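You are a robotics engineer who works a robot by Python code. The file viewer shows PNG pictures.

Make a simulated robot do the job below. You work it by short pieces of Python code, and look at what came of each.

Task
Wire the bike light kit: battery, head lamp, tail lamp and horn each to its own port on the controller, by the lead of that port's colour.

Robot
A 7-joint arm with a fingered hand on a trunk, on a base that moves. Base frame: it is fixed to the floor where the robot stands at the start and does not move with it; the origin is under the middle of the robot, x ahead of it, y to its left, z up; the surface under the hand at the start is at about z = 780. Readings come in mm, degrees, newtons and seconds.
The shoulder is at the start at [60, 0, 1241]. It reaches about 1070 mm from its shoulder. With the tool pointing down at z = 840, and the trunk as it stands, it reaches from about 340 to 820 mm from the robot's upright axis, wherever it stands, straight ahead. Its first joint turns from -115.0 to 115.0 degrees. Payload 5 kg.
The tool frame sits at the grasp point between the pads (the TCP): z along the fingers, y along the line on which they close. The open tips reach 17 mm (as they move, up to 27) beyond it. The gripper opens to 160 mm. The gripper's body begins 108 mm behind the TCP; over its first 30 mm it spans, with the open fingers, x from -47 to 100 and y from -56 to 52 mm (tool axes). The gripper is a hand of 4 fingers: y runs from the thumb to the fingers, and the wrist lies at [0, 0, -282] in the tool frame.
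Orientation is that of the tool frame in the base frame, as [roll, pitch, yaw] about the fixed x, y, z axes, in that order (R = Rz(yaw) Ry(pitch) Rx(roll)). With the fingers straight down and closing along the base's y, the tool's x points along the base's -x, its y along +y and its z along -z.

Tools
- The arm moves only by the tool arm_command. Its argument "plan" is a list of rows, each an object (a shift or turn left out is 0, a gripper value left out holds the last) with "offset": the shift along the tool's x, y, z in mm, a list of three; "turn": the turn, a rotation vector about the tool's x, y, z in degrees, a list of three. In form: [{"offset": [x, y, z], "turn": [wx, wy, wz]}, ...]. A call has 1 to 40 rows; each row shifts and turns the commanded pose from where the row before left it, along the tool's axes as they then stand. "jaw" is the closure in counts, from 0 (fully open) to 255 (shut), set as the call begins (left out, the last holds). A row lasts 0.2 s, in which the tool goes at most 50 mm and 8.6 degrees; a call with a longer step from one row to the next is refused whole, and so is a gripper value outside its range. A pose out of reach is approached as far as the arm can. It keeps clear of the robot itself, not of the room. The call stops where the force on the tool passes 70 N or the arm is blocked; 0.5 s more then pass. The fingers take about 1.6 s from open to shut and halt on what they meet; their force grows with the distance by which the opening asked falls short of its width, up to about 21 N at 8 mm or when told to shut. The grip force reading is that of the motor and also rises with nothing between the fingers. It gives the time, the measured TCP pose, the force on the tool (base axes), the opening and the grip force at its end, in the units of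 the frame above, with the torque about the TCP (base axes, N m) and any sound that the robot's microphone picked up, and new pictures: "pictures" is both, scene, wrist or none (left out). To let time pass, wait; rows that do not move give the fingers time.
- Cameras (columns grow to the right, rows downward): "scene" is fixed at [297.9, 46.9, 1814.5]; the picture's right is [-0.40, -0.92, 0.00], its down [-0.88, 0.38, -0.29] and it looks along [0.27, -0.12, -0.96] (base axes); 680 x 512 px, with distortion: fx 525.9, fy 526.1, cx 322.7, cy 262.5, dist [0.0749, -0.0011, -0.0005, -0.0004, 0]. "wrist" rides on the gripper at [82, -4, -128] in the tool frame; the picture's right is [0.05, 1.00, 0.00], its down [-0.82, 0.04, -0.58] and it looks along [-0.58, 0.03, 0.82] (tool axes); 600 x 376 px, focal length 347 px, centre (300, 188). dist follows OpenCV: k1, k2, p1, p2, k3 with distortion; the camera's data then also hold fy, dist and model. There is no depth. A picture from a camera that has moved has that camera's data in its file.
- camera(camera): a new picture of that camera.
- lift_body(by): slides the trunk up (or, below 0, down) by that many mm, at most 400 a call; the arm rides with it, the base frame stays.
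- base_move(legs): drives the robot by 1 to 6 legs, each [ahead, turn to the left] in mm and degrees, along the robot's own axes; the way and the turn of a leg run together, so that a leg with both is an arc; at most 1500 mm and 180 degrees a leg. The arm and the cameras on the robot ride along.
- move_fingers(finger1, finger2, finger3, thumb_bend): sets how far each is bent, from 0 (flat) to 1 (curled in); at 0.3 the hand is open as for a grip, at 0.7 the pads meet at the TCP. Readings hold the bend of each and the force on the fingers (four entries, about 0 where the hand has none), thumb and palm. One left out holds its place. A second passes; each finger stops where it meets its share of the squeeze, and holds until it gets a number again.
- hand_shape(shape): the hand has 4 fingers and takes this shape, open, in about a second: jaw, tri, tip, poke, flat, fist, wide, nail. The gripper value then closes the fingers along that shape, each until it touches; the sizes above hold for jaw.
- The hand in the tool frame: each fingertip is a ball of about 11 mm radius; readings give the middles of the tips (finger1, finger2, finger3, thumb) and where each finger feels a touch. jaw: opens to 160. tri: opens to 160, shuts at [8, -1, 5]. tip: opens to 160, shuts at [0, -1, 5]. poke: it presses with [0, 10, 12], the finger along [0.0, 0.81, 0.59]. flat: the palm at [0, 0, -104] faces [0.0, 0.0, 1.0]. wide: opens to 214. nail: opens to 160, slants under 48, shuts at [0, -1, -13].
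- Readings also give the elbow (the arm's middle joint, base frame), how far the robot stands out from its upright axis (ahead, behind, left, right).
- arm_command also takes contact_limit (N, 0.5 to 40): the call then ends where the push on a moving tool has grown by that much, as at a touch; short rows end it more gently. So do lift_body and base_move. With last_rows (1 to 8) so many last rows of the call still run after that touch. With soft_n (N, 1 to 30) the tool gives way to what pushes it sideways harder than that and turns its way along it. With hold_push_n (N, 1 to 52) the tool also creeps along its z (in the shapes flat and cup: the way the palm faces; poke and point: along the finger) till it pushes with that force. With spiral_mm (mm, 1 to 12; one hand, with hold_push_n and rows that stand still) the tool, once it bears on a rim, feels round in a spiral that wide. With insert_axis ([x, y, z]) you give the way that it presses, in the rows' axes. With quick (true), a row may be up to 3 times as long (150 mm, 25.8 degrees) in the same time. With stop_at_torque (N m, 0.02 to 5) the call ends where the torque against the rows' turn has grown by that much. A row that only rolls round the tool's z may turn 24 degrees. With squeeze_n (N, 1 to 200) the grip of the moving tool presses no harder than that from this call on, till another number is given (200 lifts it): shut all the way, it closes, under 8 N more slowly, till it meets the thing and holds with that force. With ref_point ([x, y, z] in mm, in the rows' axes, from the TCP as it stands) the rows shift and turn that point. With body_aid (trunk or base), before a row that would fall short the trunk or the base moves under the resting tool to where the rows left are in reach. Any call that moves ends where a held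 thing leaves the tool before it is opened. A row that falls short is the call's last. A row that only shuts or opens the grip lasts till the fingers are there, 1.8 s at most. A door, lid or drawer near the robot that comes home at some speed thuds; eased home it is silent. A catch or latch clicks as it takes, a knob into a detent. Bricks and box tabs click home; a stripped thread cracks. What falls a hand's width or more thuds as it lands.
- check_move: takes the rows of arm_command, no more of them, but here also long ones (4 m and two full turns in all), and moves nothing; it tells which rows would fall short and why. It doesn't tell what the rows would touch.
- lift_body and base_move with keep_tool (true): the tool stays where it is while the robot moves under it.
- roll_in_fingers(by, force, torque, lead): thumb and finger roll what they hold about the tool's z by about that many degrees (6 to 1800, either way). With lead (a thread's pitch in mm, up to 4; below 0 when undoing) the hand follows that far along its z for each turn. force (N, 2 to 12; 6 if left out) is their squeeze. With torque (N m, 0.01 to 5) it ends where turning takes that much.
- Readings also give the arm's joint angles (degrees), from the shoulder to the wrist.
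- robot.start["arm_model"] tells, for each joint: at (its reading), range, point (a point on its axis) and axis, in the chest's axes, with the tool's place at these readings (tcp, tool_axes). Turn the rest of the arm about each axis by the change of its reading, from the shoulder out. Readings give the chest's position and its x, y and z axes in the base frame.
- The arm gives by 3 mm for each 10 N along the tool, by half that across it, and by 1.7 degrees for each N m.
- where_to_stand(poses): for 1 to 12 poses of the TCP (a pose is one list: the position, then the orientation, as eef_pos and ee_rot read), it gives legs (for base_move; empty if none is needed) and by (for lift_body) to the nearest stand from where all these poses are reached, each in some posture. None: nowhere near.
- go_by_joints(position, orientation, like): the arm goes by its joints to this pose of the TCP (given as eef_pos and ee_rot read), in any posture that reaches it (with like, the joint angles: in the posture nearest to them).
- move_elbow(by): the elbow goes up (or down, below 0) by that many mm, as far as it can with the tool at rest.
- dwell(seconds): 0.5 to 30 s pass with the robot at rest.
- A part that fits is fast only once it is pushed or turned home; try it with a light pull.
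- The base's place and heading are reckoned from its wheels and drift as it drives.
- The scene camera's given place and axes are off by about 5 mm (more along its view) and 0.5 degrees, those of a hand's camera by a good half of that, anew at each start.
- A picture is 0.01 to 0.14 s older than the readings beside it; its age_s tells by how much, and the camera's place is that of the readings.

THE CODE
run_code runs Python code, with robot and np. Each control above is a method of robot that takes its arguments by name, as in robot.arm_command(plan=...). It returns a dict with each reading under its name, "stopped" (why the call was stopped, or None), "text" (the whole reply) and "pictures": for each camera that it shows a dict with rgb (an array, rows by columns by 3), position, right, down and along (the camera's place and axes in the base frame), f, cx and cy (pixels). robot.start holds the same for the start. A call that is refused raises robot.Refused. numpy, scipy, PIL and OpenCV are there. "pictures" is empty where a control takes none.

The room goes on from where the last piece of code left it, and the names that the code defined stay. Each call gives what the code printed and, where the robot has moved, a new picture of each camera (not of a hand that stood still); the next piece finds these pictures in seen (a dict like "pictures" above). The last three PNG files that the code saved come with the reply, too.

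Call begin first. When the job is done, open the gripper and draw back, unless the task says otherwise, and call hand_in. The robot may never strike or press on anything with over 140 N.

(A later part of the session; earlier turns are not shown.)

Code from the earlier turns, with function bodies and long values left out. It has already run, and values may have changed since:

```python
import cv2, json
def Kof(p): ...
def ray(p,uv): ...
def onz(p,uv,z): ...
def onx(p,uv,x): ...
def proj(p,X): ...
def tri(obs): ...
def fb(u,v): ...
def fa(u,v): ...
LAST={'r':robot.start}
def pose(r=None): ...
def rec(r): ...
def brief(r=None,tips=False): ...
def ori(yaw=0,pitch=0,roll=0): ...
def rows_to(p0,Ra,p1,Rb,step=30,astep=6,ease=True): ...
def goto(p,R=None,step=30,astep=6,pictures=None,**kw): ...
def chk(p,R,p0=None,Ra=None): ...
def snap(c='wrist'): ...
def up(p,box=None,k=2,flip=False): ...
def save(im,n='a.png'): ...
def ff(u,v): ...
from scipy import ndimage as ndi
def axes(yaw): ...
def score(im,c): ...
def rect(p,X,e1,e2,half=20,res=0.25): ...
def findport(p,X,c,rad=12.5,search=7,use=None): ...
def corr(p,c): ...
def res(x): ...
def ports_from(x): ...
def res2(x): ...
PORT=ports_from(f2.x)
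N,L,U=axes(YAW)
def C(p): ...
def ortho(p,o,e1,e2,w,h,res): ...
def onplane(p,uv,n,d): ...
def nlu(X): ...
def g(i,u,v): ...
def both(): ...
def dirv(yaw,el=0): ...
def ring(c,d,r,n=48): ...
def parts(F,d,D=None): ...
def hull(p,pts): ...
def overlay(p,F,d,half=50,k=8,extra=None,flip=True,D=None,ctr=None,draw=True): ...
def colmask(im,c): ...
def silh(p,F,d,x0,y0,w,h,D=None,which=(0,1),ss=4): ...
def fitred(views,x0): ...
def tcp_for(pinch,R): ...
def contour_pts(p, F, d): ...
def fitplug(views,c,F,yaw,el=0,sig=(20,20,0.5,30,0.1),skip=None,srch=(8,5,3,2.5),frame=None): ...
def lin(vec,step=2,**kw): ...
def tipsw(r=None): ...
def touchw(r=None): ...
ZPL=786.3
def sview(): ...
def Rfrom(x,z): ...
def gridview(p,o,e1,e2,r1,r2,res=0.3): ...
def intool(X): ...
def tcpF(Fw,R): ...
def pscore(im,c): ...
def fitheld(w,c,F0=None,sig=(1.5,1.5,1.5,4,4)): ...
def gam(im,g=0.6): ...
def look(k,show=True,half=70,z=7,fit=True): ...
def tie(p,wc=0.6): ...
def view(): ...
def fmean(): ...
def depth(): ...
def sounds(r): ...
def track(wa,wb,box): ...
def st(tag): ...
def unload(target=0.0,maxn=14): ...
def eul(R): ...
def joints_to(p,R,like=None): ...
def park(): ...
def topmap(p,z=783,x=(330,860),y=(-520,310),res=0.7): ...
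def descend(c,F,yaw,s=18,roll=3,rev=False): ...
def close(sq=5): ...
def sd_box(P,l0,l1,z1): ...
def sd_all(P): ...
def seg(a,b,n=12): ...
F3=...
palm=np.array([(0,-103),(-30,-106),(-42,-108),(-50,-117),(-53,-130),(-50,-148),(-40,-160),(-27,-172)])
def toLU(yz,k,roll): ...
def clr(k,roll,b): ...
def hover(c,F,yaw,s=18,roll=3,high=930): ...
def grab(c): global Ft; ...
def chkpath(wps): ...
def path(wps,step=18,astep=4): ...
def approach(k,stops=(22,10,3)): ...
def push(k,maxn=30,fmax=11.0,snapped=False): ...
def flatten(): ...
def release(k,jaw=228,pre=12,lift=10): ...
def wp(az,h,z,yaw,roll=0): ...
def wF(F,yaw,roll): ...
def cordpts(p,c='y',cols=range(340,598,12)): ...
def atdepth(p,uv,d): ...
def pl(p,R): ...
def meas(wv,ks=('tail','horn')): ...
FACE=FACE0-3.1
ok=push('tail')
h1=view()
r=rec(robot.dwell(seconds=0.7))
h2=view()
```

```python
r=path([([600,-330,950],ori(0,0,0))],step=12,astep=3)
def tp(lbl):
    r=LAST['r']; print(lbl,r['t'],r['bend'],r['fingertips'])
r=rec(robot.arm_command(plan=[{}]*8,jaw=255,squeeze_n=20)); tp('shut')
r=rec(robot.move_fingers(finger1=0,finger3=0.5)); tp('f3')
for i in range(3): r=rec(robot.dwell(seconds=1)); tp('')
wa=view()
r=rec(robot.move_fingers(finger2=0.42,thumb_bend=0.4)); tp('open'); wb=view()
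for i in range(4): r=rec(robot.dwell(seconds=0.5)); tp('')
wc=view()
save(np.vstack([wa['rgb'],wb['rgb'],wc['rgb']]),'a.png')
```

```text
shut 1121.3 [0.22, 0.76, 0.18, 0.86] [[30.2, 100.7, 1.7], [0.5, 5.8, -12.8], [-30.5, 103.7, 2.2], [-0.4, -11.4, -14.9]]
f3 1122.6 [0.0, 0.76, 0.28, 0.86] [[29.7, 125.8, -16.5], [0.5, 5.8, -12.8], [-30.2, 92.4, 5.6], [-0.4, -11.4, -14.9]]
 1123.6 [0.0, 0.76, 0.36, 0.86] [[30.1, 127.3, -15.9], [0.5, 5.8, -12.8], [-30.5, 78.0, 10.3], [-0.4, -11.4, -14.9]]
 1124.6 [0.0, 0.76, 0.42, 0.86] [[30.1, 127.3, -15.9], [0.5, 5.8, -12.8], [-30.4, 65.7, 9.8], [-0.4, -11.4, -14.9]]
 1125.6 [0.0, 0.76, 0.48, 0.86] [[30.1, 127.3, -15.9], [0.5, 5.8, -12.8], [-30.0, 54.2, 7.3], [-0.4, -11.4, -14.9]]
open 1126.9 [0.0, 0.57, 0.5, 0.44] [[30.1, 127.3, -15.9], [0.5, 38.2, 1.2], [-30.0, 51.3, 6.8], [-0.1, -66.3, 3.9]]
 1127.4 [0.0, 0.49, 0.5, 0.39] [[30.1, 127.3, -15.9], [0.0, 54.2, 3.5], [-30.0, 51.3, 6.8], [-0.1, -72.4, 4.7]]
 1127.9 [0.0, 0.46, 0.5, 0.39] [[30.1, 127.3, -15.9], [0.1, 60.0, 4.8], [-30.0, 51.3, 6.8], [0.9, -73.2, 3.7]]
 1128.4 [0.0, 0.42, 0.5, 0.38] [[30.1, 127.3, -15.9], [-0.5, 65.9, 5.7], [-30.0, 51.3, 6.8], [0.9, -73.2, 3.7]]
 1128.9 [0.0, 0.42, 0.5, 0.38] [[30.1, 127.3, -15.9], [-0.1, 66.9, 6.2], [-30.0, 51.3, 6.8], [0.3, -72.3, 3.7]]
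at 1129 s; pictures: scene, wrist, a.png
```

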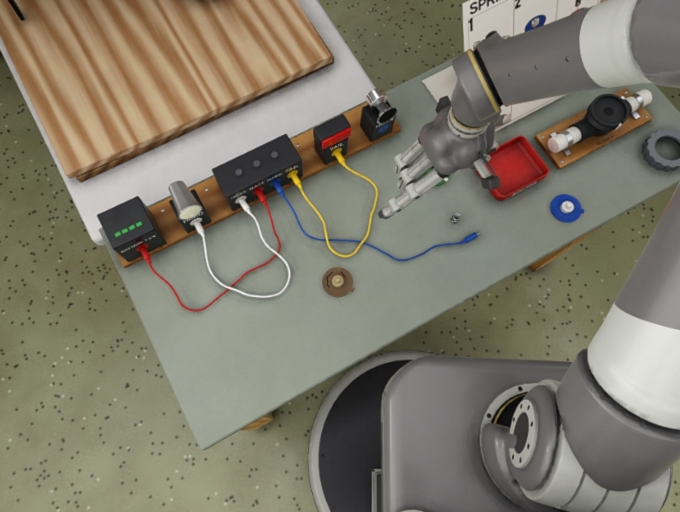

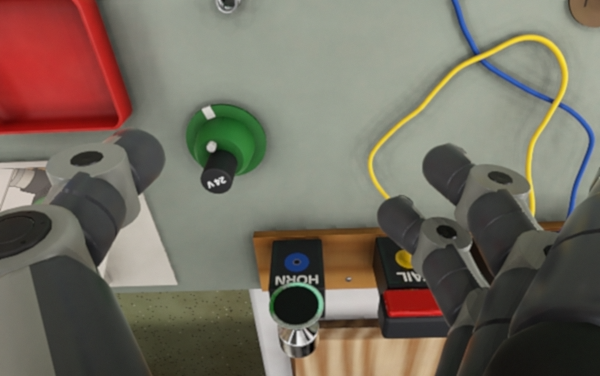

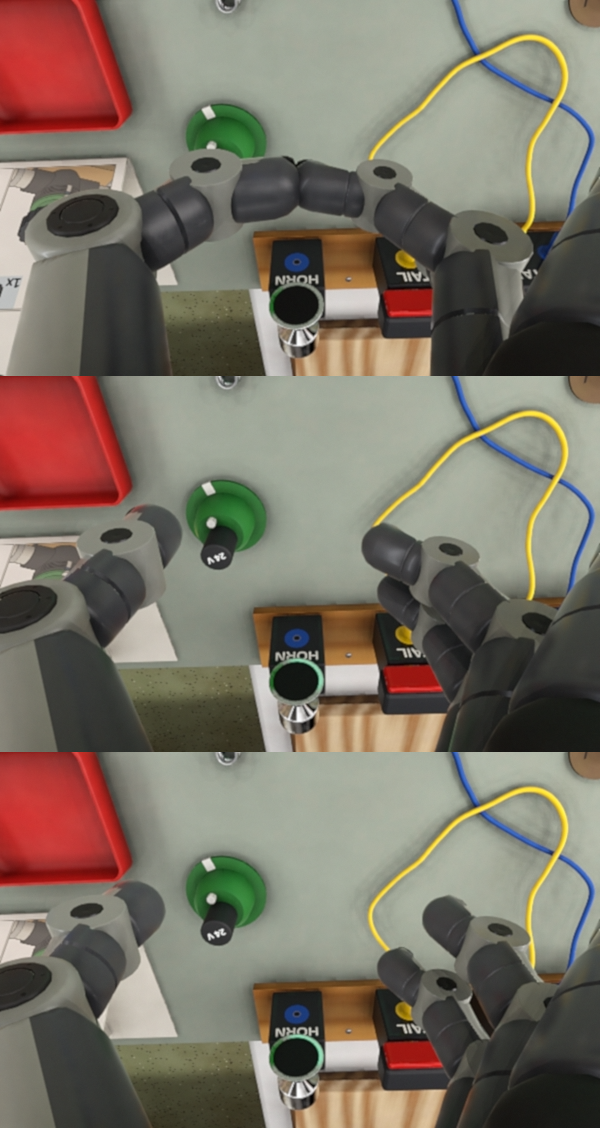

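```python
save(up(wc,(360,130,600,376),4),'a.png')
def tool_on_x(wv,uv,x0):
    o,v=ray(C(wv),uv);p_,R_=wv['tcp'];o=R_.inv().apply(o-p_);v=R_.inv().apply(v);return np.round(o+v*(x0-o[0])/v[0],1)
for nm,uv,x0 in (('f3 dip',(445,232),-19),('f2 dip',(497,177),11),('f3 tip',(397,214),-30),('f2 tip',(447,167),0)): print(nm,tool_on_x(wc,uv,x0))
for nm,uv,x0 in (('f2 dip shut',(383,172),11),('f2 pip shut',(487,233),12),('th dip',(205,164),13),('th pip',(72,217),14)): print(nm,tool_on_x(wa,uv,x0))
print('bell',tri([(C(h1),(630/2.5,706/2.5)),(C(h2),(890/2.5,638/2.5)),(C(wc),(297,304))]))
X,_=tri([(C(h1),(630/2.5,706/2.5)),(C(h2),(890/2.5,638/2.5)),(C(wc),(297,304))]);print(nlu(X),nlu(PORT['horn']))
def onN(wv,uv,n):
    o,v=ray(C(wv),uv);return nlu(o+v*(n-o@N)/(v@N))
print('bell l/r',onN(h2,(801/2.5,638/2.5),X@N),onN(h2,(977/2.5,638/2.5),X@N))
X,e_=tri([(C(h1),(893/2.5,650/2.5)),(C(wc),(385,291))]);print('lens corner',nlu(X),e_)
print('tailbox corner',onN(h1,(900/2.5,640/2.5),FACE),'hornbox',onN(h1,(707/2.5,527/2.5),FACE),onN(h1,(563/2.5,548/2.5),FACE))
```

```text
f3 dip [-19.   64.4 -16.4]
f2 dip [ 11.   75.5 -17.5]
f3 tip [-30.   51.4   8.2]
f2 tip [-0.  67.8  6.7]
f2 dip shut [ 11.   31.5 -17.1]
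f2 pip shut [ 12.   56.3 -50.7]
th dip [ 13.  -35.  -19.5]
th pip [ 14.  -65.4 -52.1]
bell (array([ 793.24, -323.93,  881.21]), [0.41, 0.67, 0.26])
[ 760.24 -395.2   881.21] [ 759.24 -396.14  829.2 ]
bell l/r [ 760.24 -420.91  880.92] [ 760.24 -369.99  883.16]
lens corner [ 755.26 -313.19  873.43] [0.46, 0.46]
tailbox corner [ 759.24 -308.53  866.04] hornbox [ 759.24 -367.52  800.13] [ 759.24 -421.68  804.64]
at 1129 s; pictures: a.png
```

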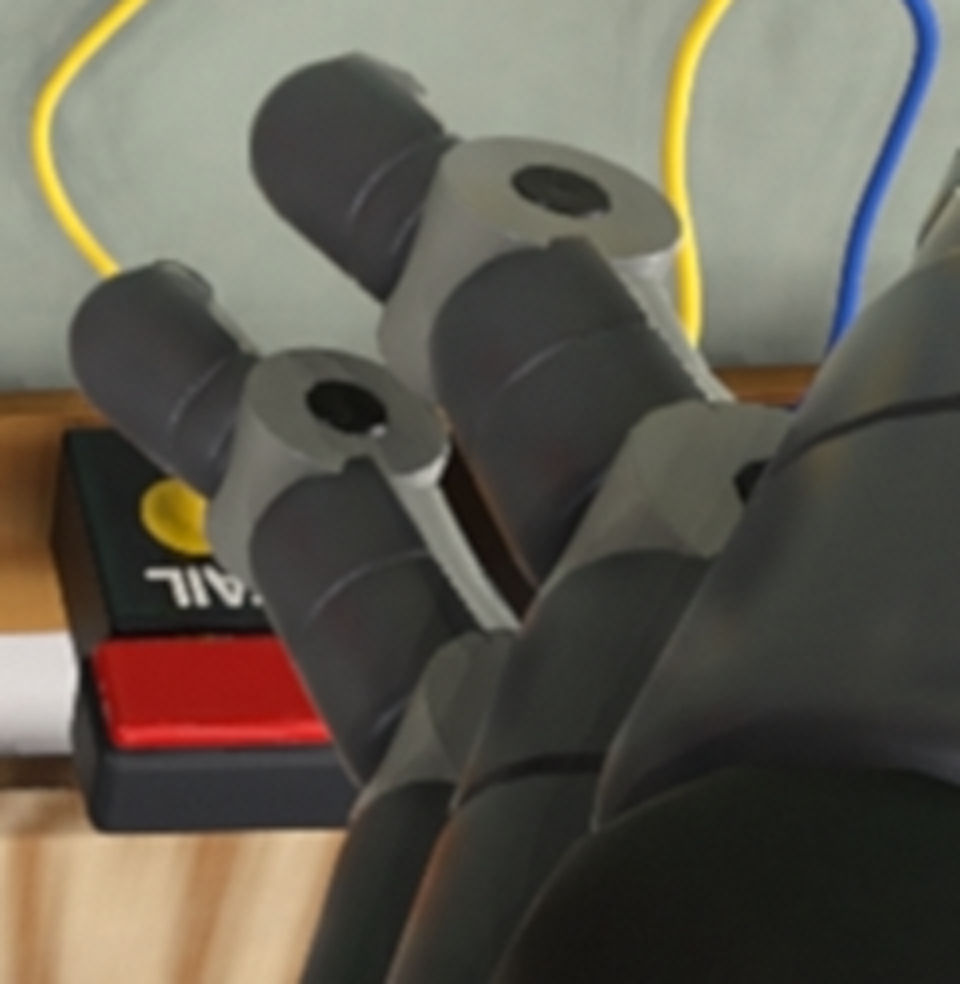

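```python
r=rec(robot.hand_shape(shape='nail')); r=rec(robot.arm_command(plan=[{}]*6,jaw=212)); brief(r,True)
W=[([520,-365,900],ori(-45,0,3)),([500,-380,850],ori(-50,0,3))]
print(chkpath(W)); r=path(W,step=12,astep=4); r=rec(robot.dwell(seconds=0.7)); brief(r,True); v1=view()
save(up(v1,k=3),'a.png')
```

```text
t 1133.5 pos [600.4, -328.9, 949.9] rot [-179.9, 0.3, 179.7] F [0.1, 0.4, -0.5] T [-0.01, 0.01, -0.01] w 26.3 gf 0.1 ff [0.0, 0.1, 0.0, 0.0, 0.0, 0.0] stop None
  tips [[29.9, 123.8, -14.8], [-0.1, 23.6, -12.1], [-29.6, 121.7, -11.8], [0.0, -26.4, -12.8]] bend [0.02, 0.69, 0.03, 0.54] J [12.5, 32.7, 24.1, 120.4, -34.4, 36.4, -95.3]
   mean force [0.03, -0.03, -0.02]
   joints allow a turn about the tool's z of [360.0, -90.0]
every row is in reach
t 1138.5 pos [500.5, -380.3, 850.7] rot [177.2, -0.4, 130.5] F [-0.1, 0.5, 0.9] T [0.02, 0.0, 0.01] w 26.3 gf 0.1 ff [0.0, 0.1, 0.1, 0.0, 0.0, 0.0] stop None
  tips [[29.9, 123.8, -14.8], [-0.1, 23.6, -12.1], [-29.6, 121.7, -11.8], [0.0, -26.4, -12.8]] bend [0.02, 0.69, 0.03, 0.54] J [13.9, 40.1, 8.7, 130.5, -19.2, 11.2, -60.4]
   mean force [-0.01, 0.2, -0.14]
at 1138 s; pictures: scene, wrist, a.png
```

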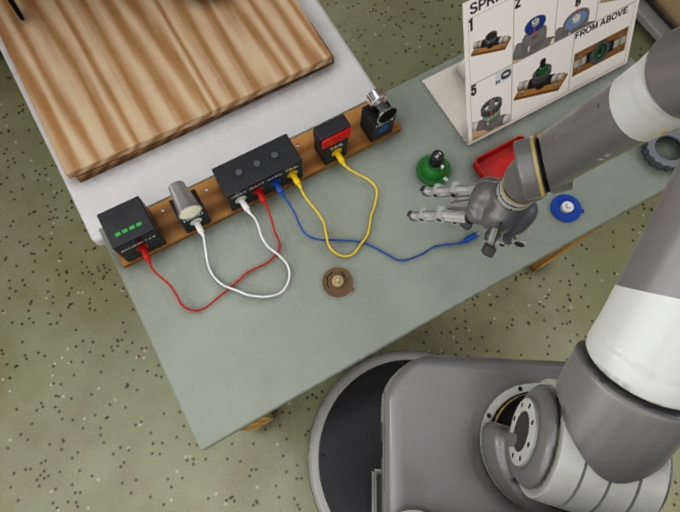

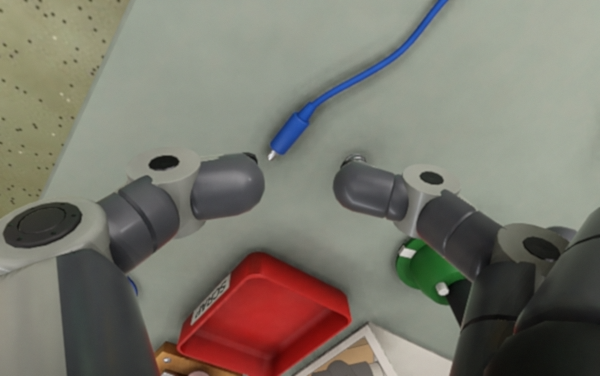

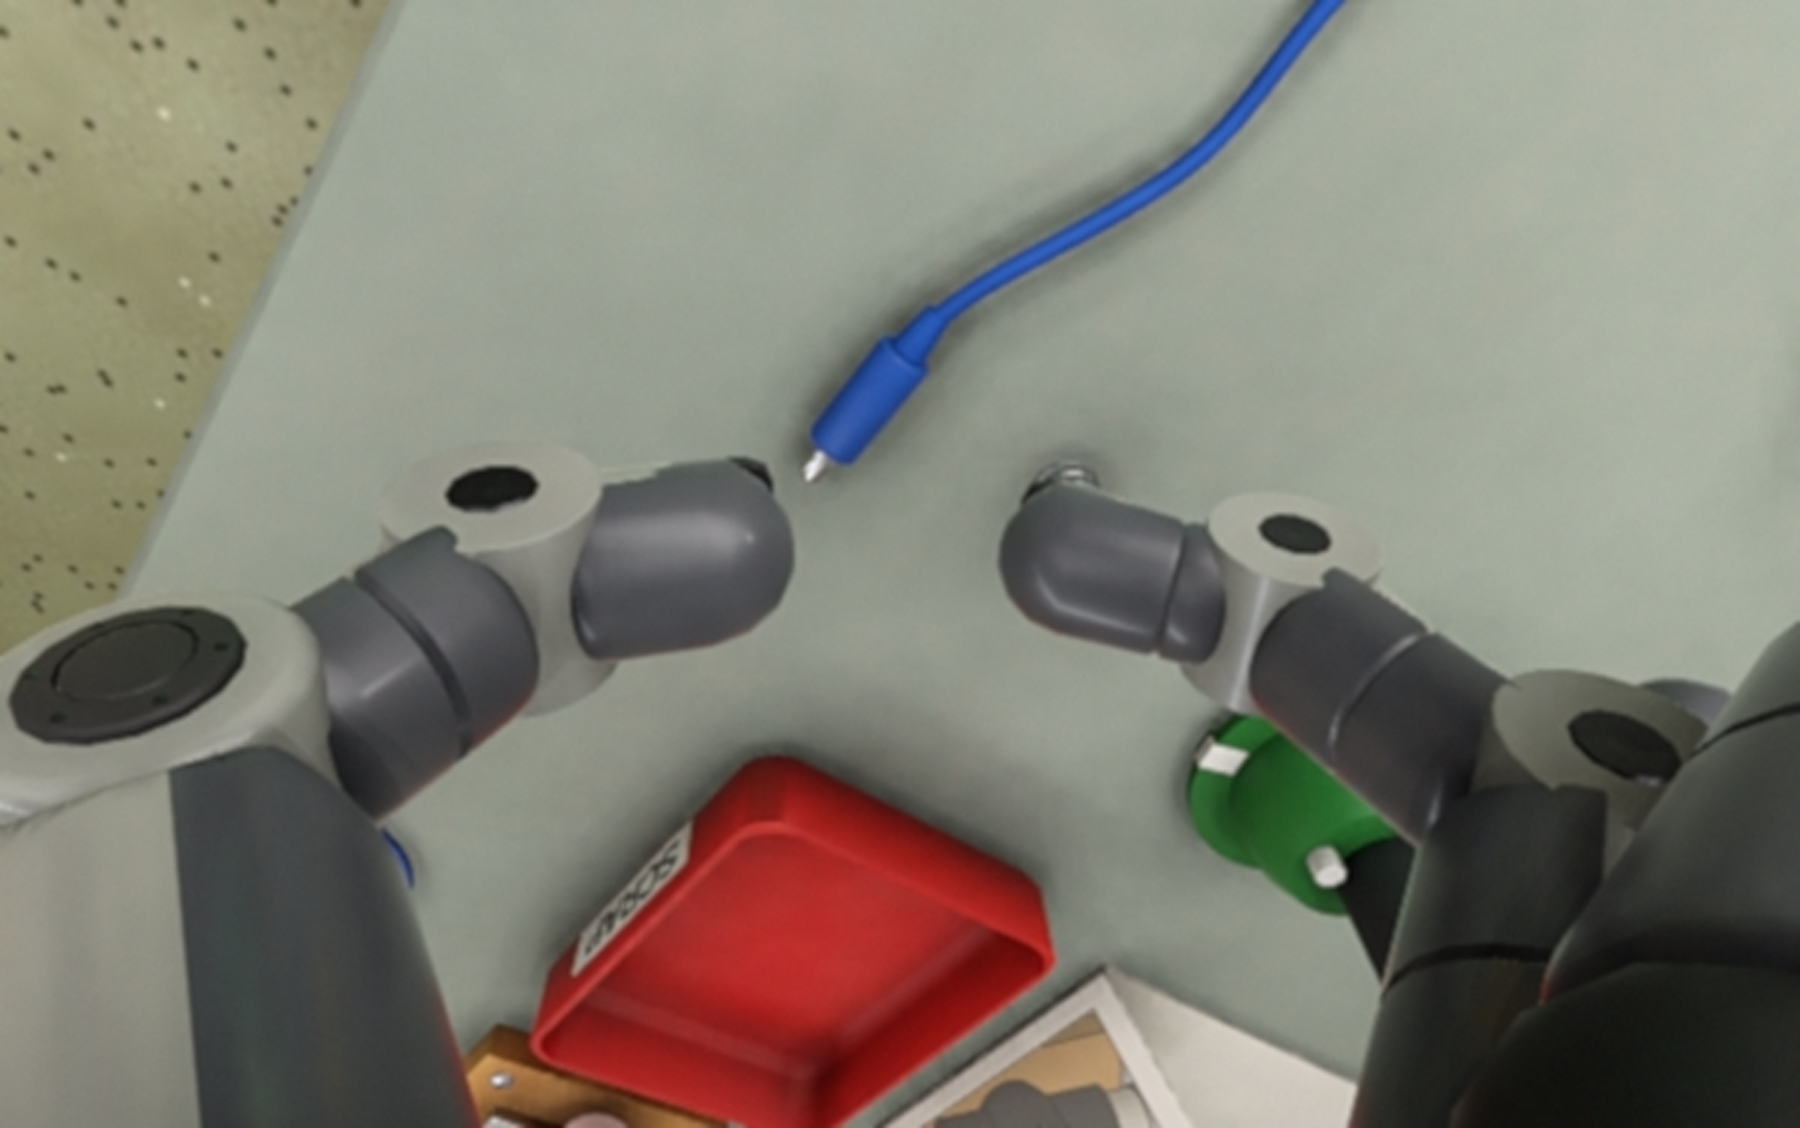

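```python
r=goto([520,-410,860],step=8); r=rec(robot.dwell(seconds=0.7)); v2=view()
F0=onz(C(v1),(831/3,448/3),ZPL); print(F0)
xb,info=fitplug([C(v1),C(v2)],'b',F0,-80,srch=(10,8,5,3,2.5)); print(xb,info)
im,gg=None,None
save(up(v2,k=3),'a.png')
print('cord',[np.round(onz(C(v1),(a/3,b/3),782.5)) for a,b in ((940,315),(1000,275),(1100,222),(1200,160),(1270,75),(1325,5))])
```

```text
[ 510.29 -406.75  786.3 ]
[ 510.26 -406.85  786.08  -84.72    0.  ] {'n': 222, 'med': 0.35, 'grow': -0.58}
cord [array([ 508., -371.,  782.]), array([ 511., -358.,  782.]), array([ 518., -338.,  782.]), array([ 523., -318.,  782.]), array([ 521., -301.,  782.]), array([ 518., -288.,  782.])]
at 1141 s; pictures: scene, wrist, a.png
```

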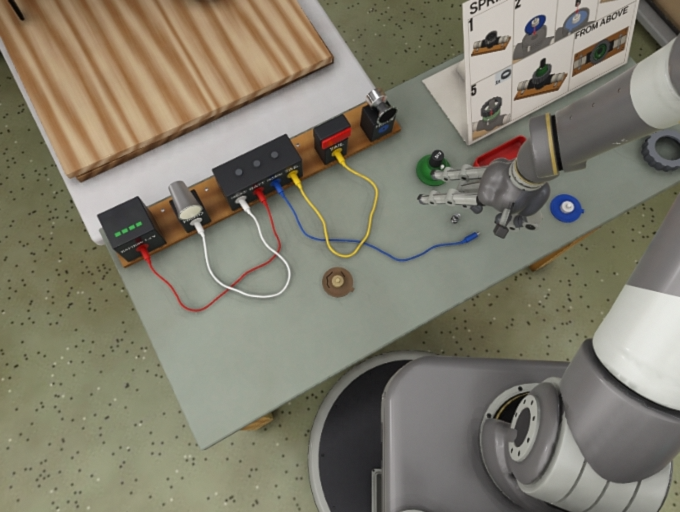

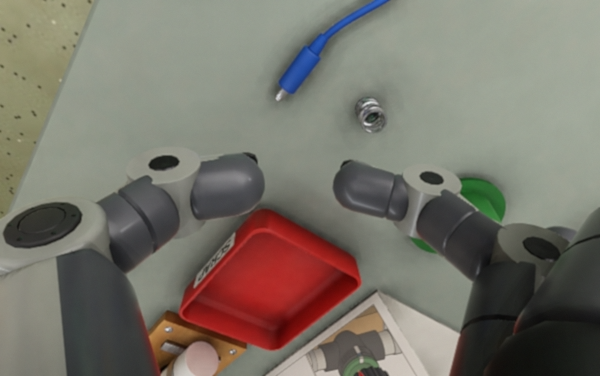

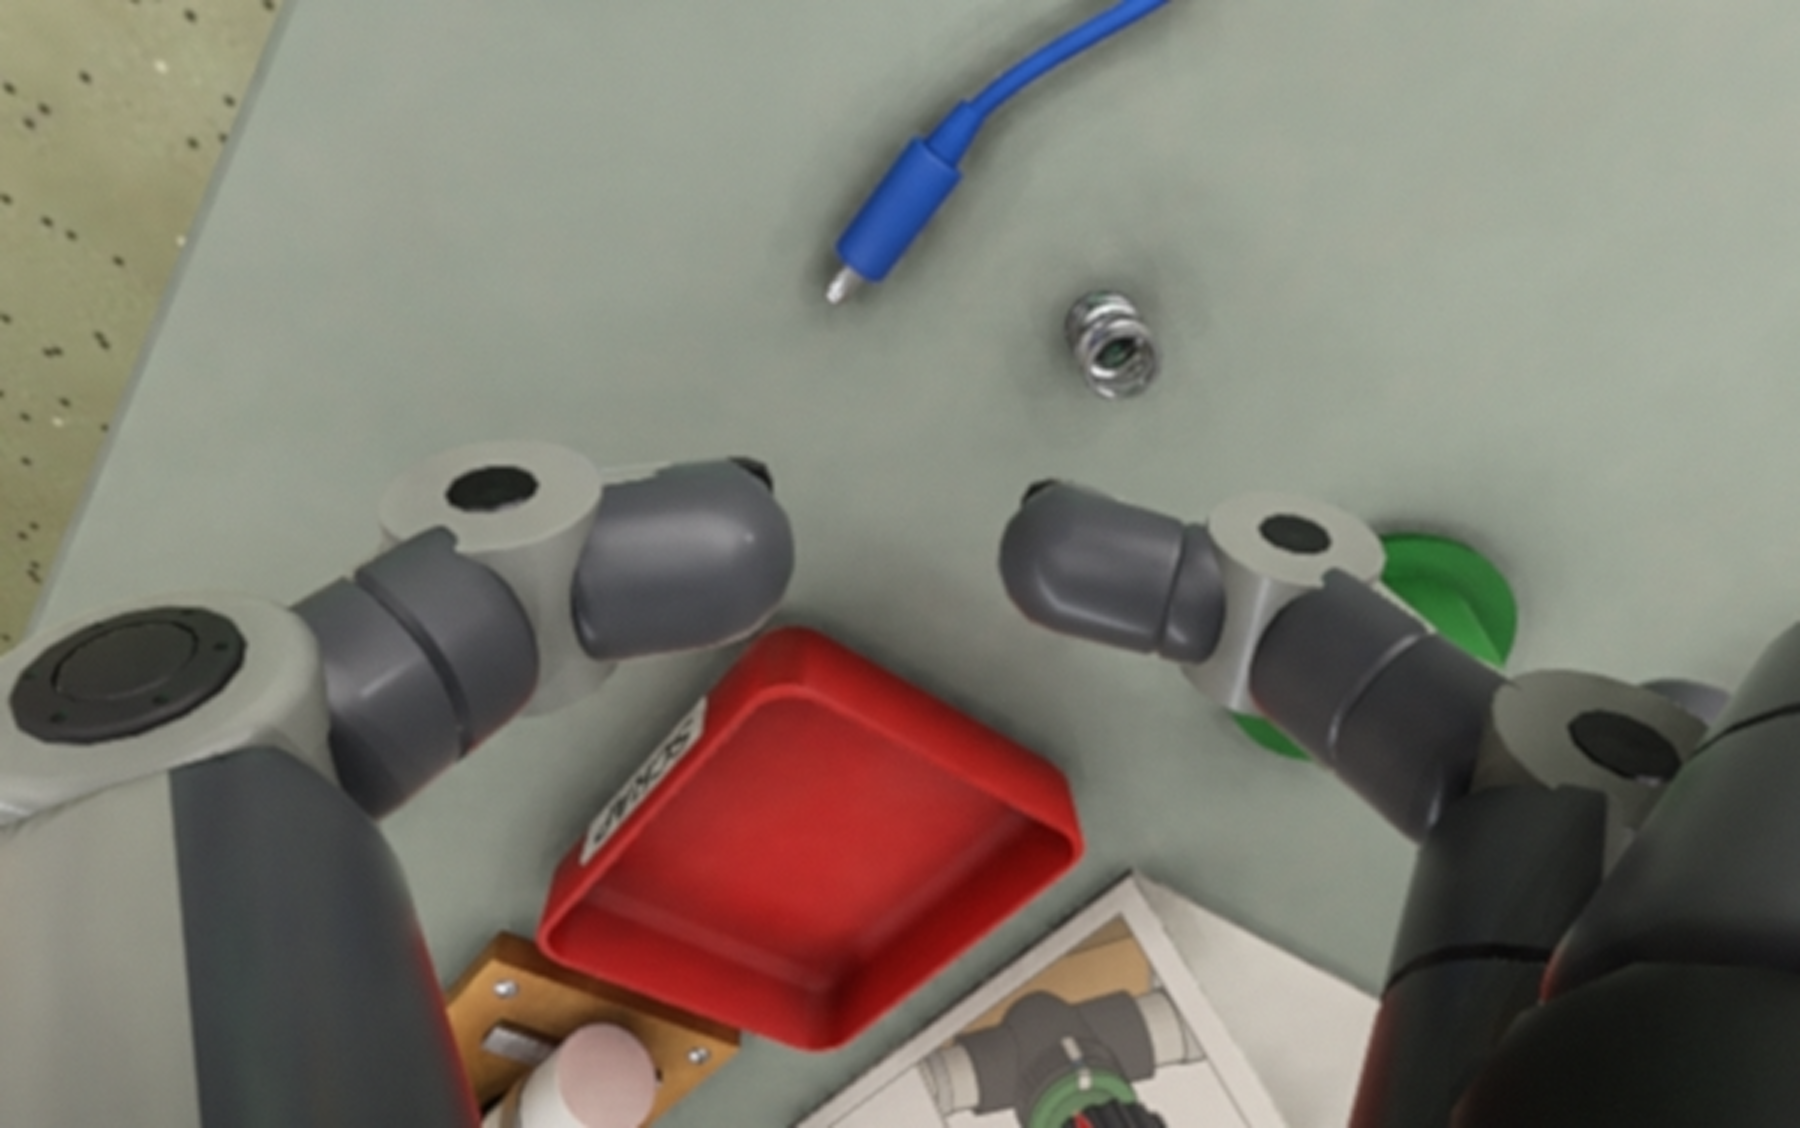

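```python
SP=onz(C(v2),(1103/3,327/3),781); print('spring',SP,onz(C(v2),(1120/3,362/3),803))
Rg=ori(-84,0,7); Pc=np.array([521.,-302.,782.3]); gt=np.array([0,-1.5,-3.])
pg=Pc-Rg.apply(gt)
W=[(pg+[0,-20,75],ori(-65,0,5)),(pg+[0,0,55],Rg),(pg+[0,0,30],Rg)]
print(chkpath(W+[(pg,Rg)])); r=path(W,step=10,astep=4); r=rec(robot.dwell(seconds=0.7)); brief(r,True); print(np.round(tipsw()))
w=view(); cw=C(w); sc=ndi.gaussian_filter(pscore(w['rgb'],'b'),0.8); pts=[]
for v in range(10,200,12):
    row=sc[v,240:360];k=np.argmax(row)
    if row[k]>40: X=onz(cw,(240+k,v),782.3); pts.append(X); print(v,np.round(X,1))
im=up(w,k=3); q=proj(cw,Pc); cv2.circle(im,(int(q[0]*3+1),int(q[1]*3+1)),6,(255,0,0),2); save(im,'a.png')
```

```text
spring [ 560.12 -383.01  781.  ] [ 557.69 -382.66  803.  ]
every row is in reach
t 1145.7 pos [523.3, -302.0, 808.9] rot [172.7, 0.2, 95.7] F [-0.1, 0.1, -1.2] T [0.0, 0.02, 0.0] w 26.4 gf 0.1 ff [0.0, 0.1, 0.0, 0.0, 0.1, 0.1] stop None
  tips [[29.9, 123.8, -14.8], [-0.1, 23.6, -12.1], [-29.6, 121.7, -11.8], [0.0, -26.4, -12.8]] bend [0.02, 0.69, 0.03, 0.54] J [-1.6, 45.9, 5.0, 134.4, 5.9, -8.0, -28.8]
   mean force [0.1, -0.12, -0.29]
[[ 641. -260.  839.]
 [ 545. -300.  824.]
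 [ 645. -320.  836.]
 [ 496. -305.  818.]]
10 [ 522.  -242.1  782.3]
22 [ 520.7 -246.7  782.3]
34 [ 519.7 -251.4  782.3]
46 [ 519.1 -256.3  782.3]
58 [ 519.  -261.3  782.3]
70 [ 518.8 -266.5  782.3]
82 [ 518.1 -271.9  782.3]
94 [ 517.9 -277.5  782.3]
106 [ 518.2 -283.3  782.3]
118 [ 518.9 -289.3  782.3]
130 [ 520.2 -295.5  782.3]
142 [ 521.  -302.1  782.3]
154 [ 521.9 -309.   782.3]
166 [ 521.7 -316.2  782.3]
178 [ 520.5 -323.9  782.3]
190 [ 518.6 -332.   782.3]
at 1146 s; pictures: scene, wrist, a.png
```

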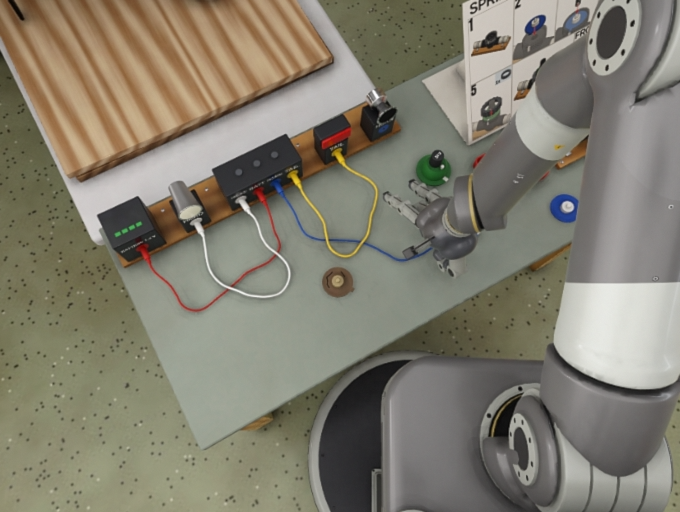

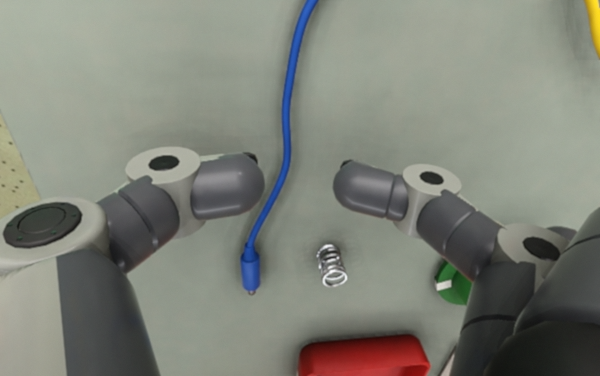

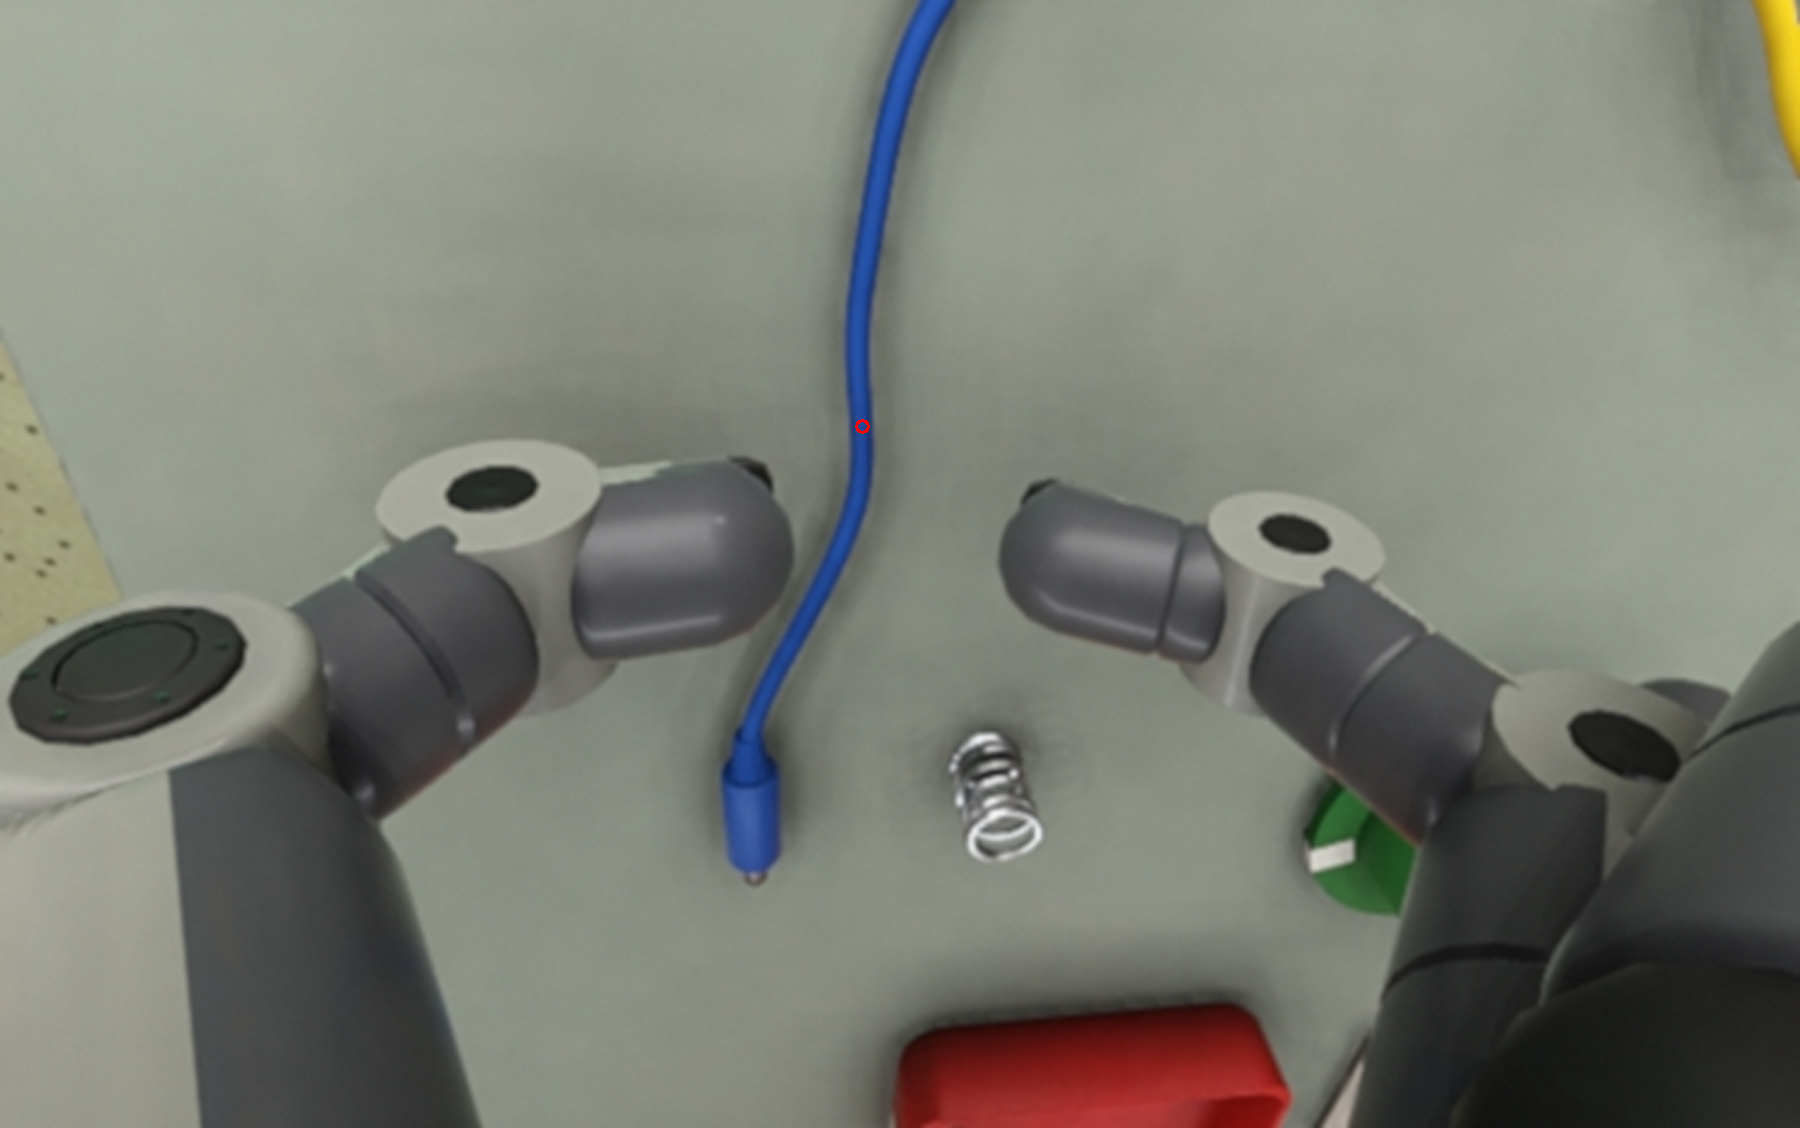

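```python
r=lin([0,0,25],8)
r=rec(robot.lift_body(by=90,keep_tool=True)); brief(r,True); print(r['chest position'])
r=goto(pg+[0,0,22],Rg,step=5); r=lin([0,0,-24],1.2,contact_limit=3); brief(r,True); print(touchw())
wa=view()
r=close(6); r=rec(robot.dwell(seconds=0.5)); brief(r,True); wb=view()
r=lin([0,0,14],2); r=rec(robot.dwell(seconds=0.5)); brief(r,True); wc=view()
save(np.hstack([up(v,(200,60,400,320),3) for v in (wa,wb,wc)]),'a.png')
```

```text
t 1149.0 pos [524.9, -301.7, 833.3] rot [172.7, 0.2, 95.7] F [0.7, -0.4, -0.3] T [0.0, -0.03, -0.03] w 26.4 gf 0.0 ff [0.1, 0.1, 0.0, 0.1, 0.0, 0.0] stop None
  tips [[29.9, 123.8, -14.8], [-0.1, 23.6, -12.1], [-29.6, 121.7, -11.8], [0.0, -26.4, -12.8]] bend [0.02, 0.69, 0.03, 0.54] J [-1.0, 57.1, 5.3, 129.1, 9.2, -14.7, -29.9]
[109.7, -163.2, 1329.8]
t 1155.5 pos [523.3, -302.8, 780.4] rot [173.1, 0.0, 96.0] F [-0.8, 0.6, 0.5] T [0.03, 0.04, 0.01] w 26.6 gf 0.0 ff [0.1, 0.0, 0.0, 0.0, 1.0, 0.0] stop stopped in row 19: the force on the tool changed by as much as was asked; the commanded pose now lies on the row's line, as far along as the tool got
  tips [[29.9, 123.8, -14.8], [-0.1, 23.6, -12.1], [-29.6, 121.7, -11.8], [0.0, -25.9, -13.3]] bend [0.02, 0.69, 0.03, 0.54] J [-0.9, 65.4, 5.0, 123.9, 8.9, -17.8, -29.3]
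   touch [None, None, None, [0.1, -27.6, -1.1]]
   joints allow a turn about the tool's z of [280.0, -270.0]
   stopped in row 19 the force on the tool changed by as much as was asked; the commanded pose now lies on the row's line, as far along as the tool got
[None, None, None, array([ 495.9, -305.6,  778.2])]
t 1158.7 pos [523.4, -301.3, 780.2] rot [172.8, 0.0, 96.1] F [-0.8, 0.3, 4.2] T [0.03, -0.2, 0.01] w 0.0 gf 6.0 ff [1.5, 0.0, 0.8, 0.0, 1.6, 0.1] stop None
   mean force [-0.1, -0.08, 2.77]
   touch [[29.9, 96.1, 12.9], None, [-30.6, 96.6, 13.1], [0.2, -14.4, -2.1]]
   joints allow a turn about the tool's z of [280.0, -270.0]
t 1159.2 pos [523.6, -301.3, 780.3] rot [172.6, 0.0, 96.0] F [1.0, 1.0, 5.1] T [0.03, -0.2, 0.01] w 0.0 gf 6.2 ff [1.3, 0.0, 1.3, 0.0, 1.4, 0.0] stop None
  tips [[30.1, 96.5, 3.9], [0.6, 7.5, -11.7], [-30.5, 95.4, 4.1], [0.2, -13.2, -13.6]] bend [0.25, 0.76, 0.26, 0.85] J [-0.5, 65.7, 5.2, 123.8, 8.8, -18.5, -29.1]
   mean force [0.55, 0.47, 3.79]
   touch [[29.9, 95.5, 13.0], None, [-29.6, 94.5, 12.2], [-0.1, -13.8, -2.1]]
t 1161.5 pos [523.4, -301.1, 794.2] rot [173.0, 0.0, 95.9] F [0.1, -0.1, -0.2] T [0.0, 0.03, 0.0] w 0.0 gf 6.4 ff [0.0, 0.1, 0.0, 0.0, 0.0, 0.1] stop None
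  tips [[29.6, 94.4, 4.4], [-0.1, 6.3, -12.4], [-30.5, 96.0, 4.1], [0.2, -13.2, -13.6]] bend [0.27, 0.76, 0.27, 0.85] J [-1.0, 63.5, 5.0, 125.0, 8.8, -16.9, -29.3]
   mean force [0.37, -0.21, 0.18]
at 1162 s; pictures: scene, wrist, a.png
```

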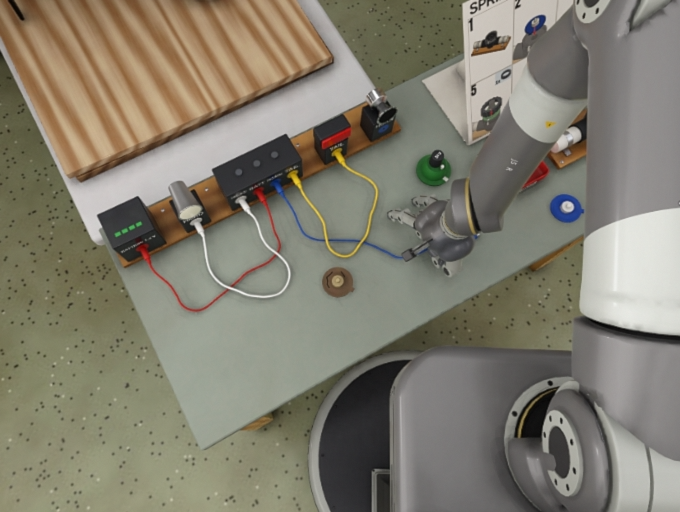

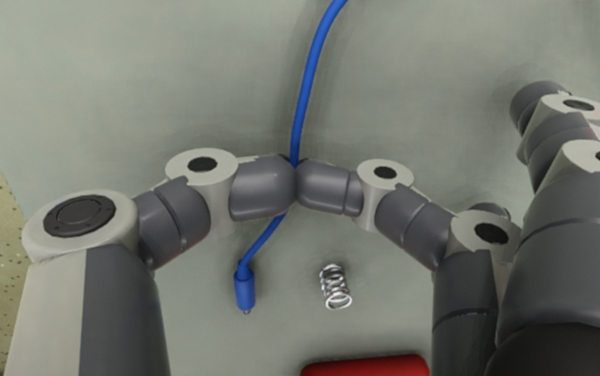

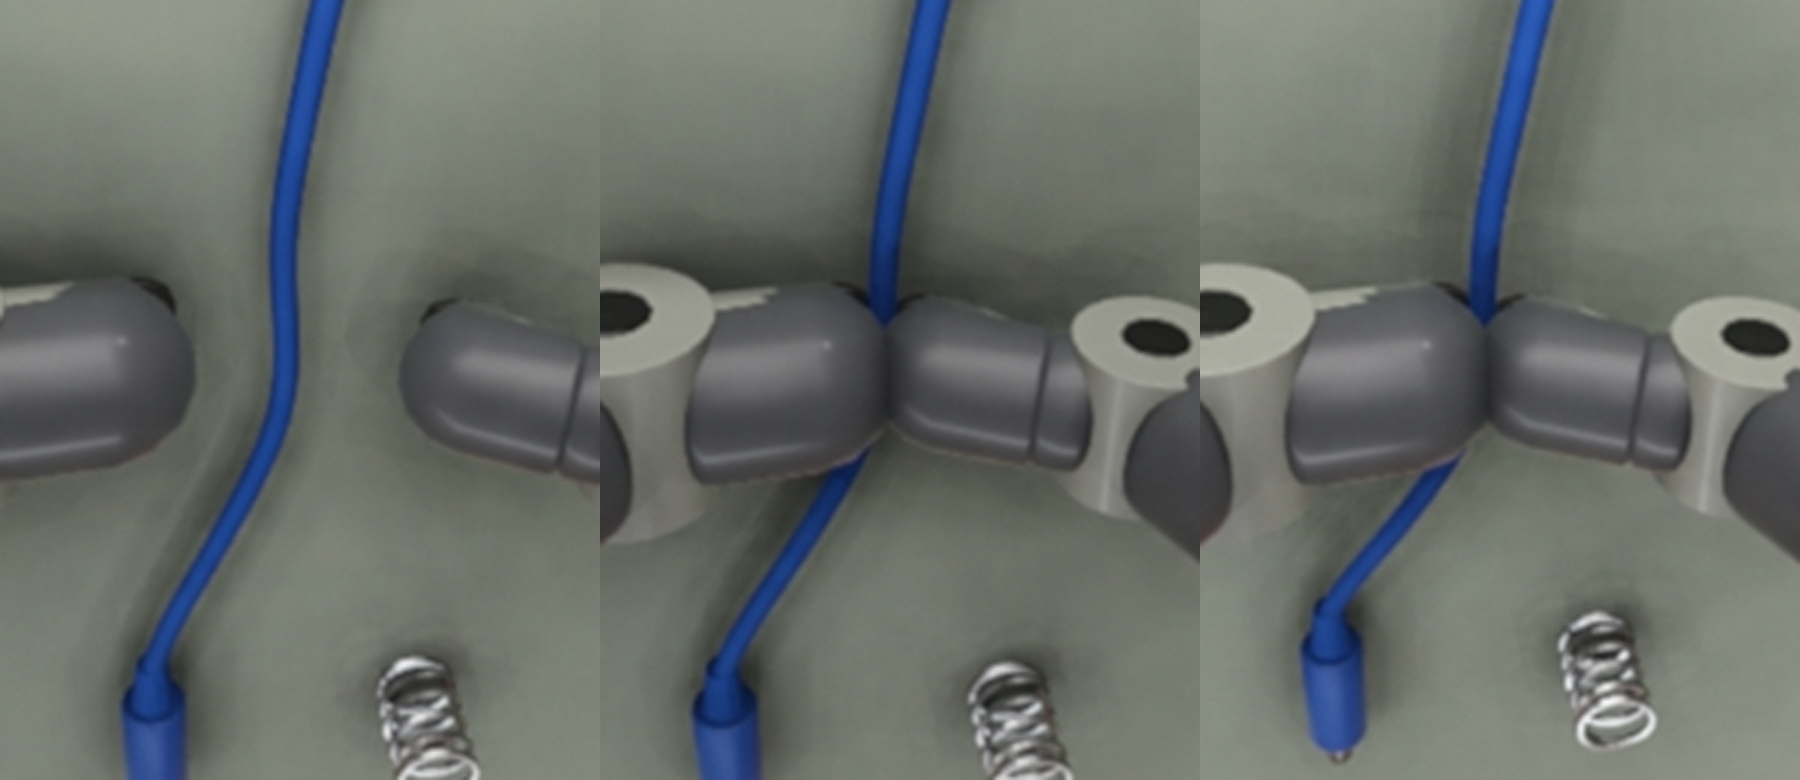

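```python
W=[([505,-290,803],ori(-82,0,10)),([468,-268,805],ori(-78,0,10))]
print(chkpath(W)); r=path(W,step=4,astep=1.5); r=rec(robot.dwell(seconds=0.7)); brief(r,True)
w=view(); save(up(w,k=3),'a.png')
```

```text
every row is in reach
t 1166.3 pos [468.1, -268.5, 803.2] rot [170.1, 0.0, 102.3] F [-0.5, -0.2, -0.1] T [0.02, 0.0, 0.0] w 0.0 gf 5.9 ff [0.0, 0.0, 0.0, 0.1, 0.0, 0.0] stop None
  tips [[29.6, 94.4, 4.4], [-0.1, 6.3, -12.4], [-30.5, 96.0, 4.1], [0.2, -13.2, -13.6]] bend [0.27, 0.76, 0.27, 0.85] J [1.0, 64.1, 6.4, 135.6, 7.5, -31.8, -28.4]
   mean force [-0.03, -0.07, -0.29]
at 1166 s; pictures: scene, wrist, a.png
```

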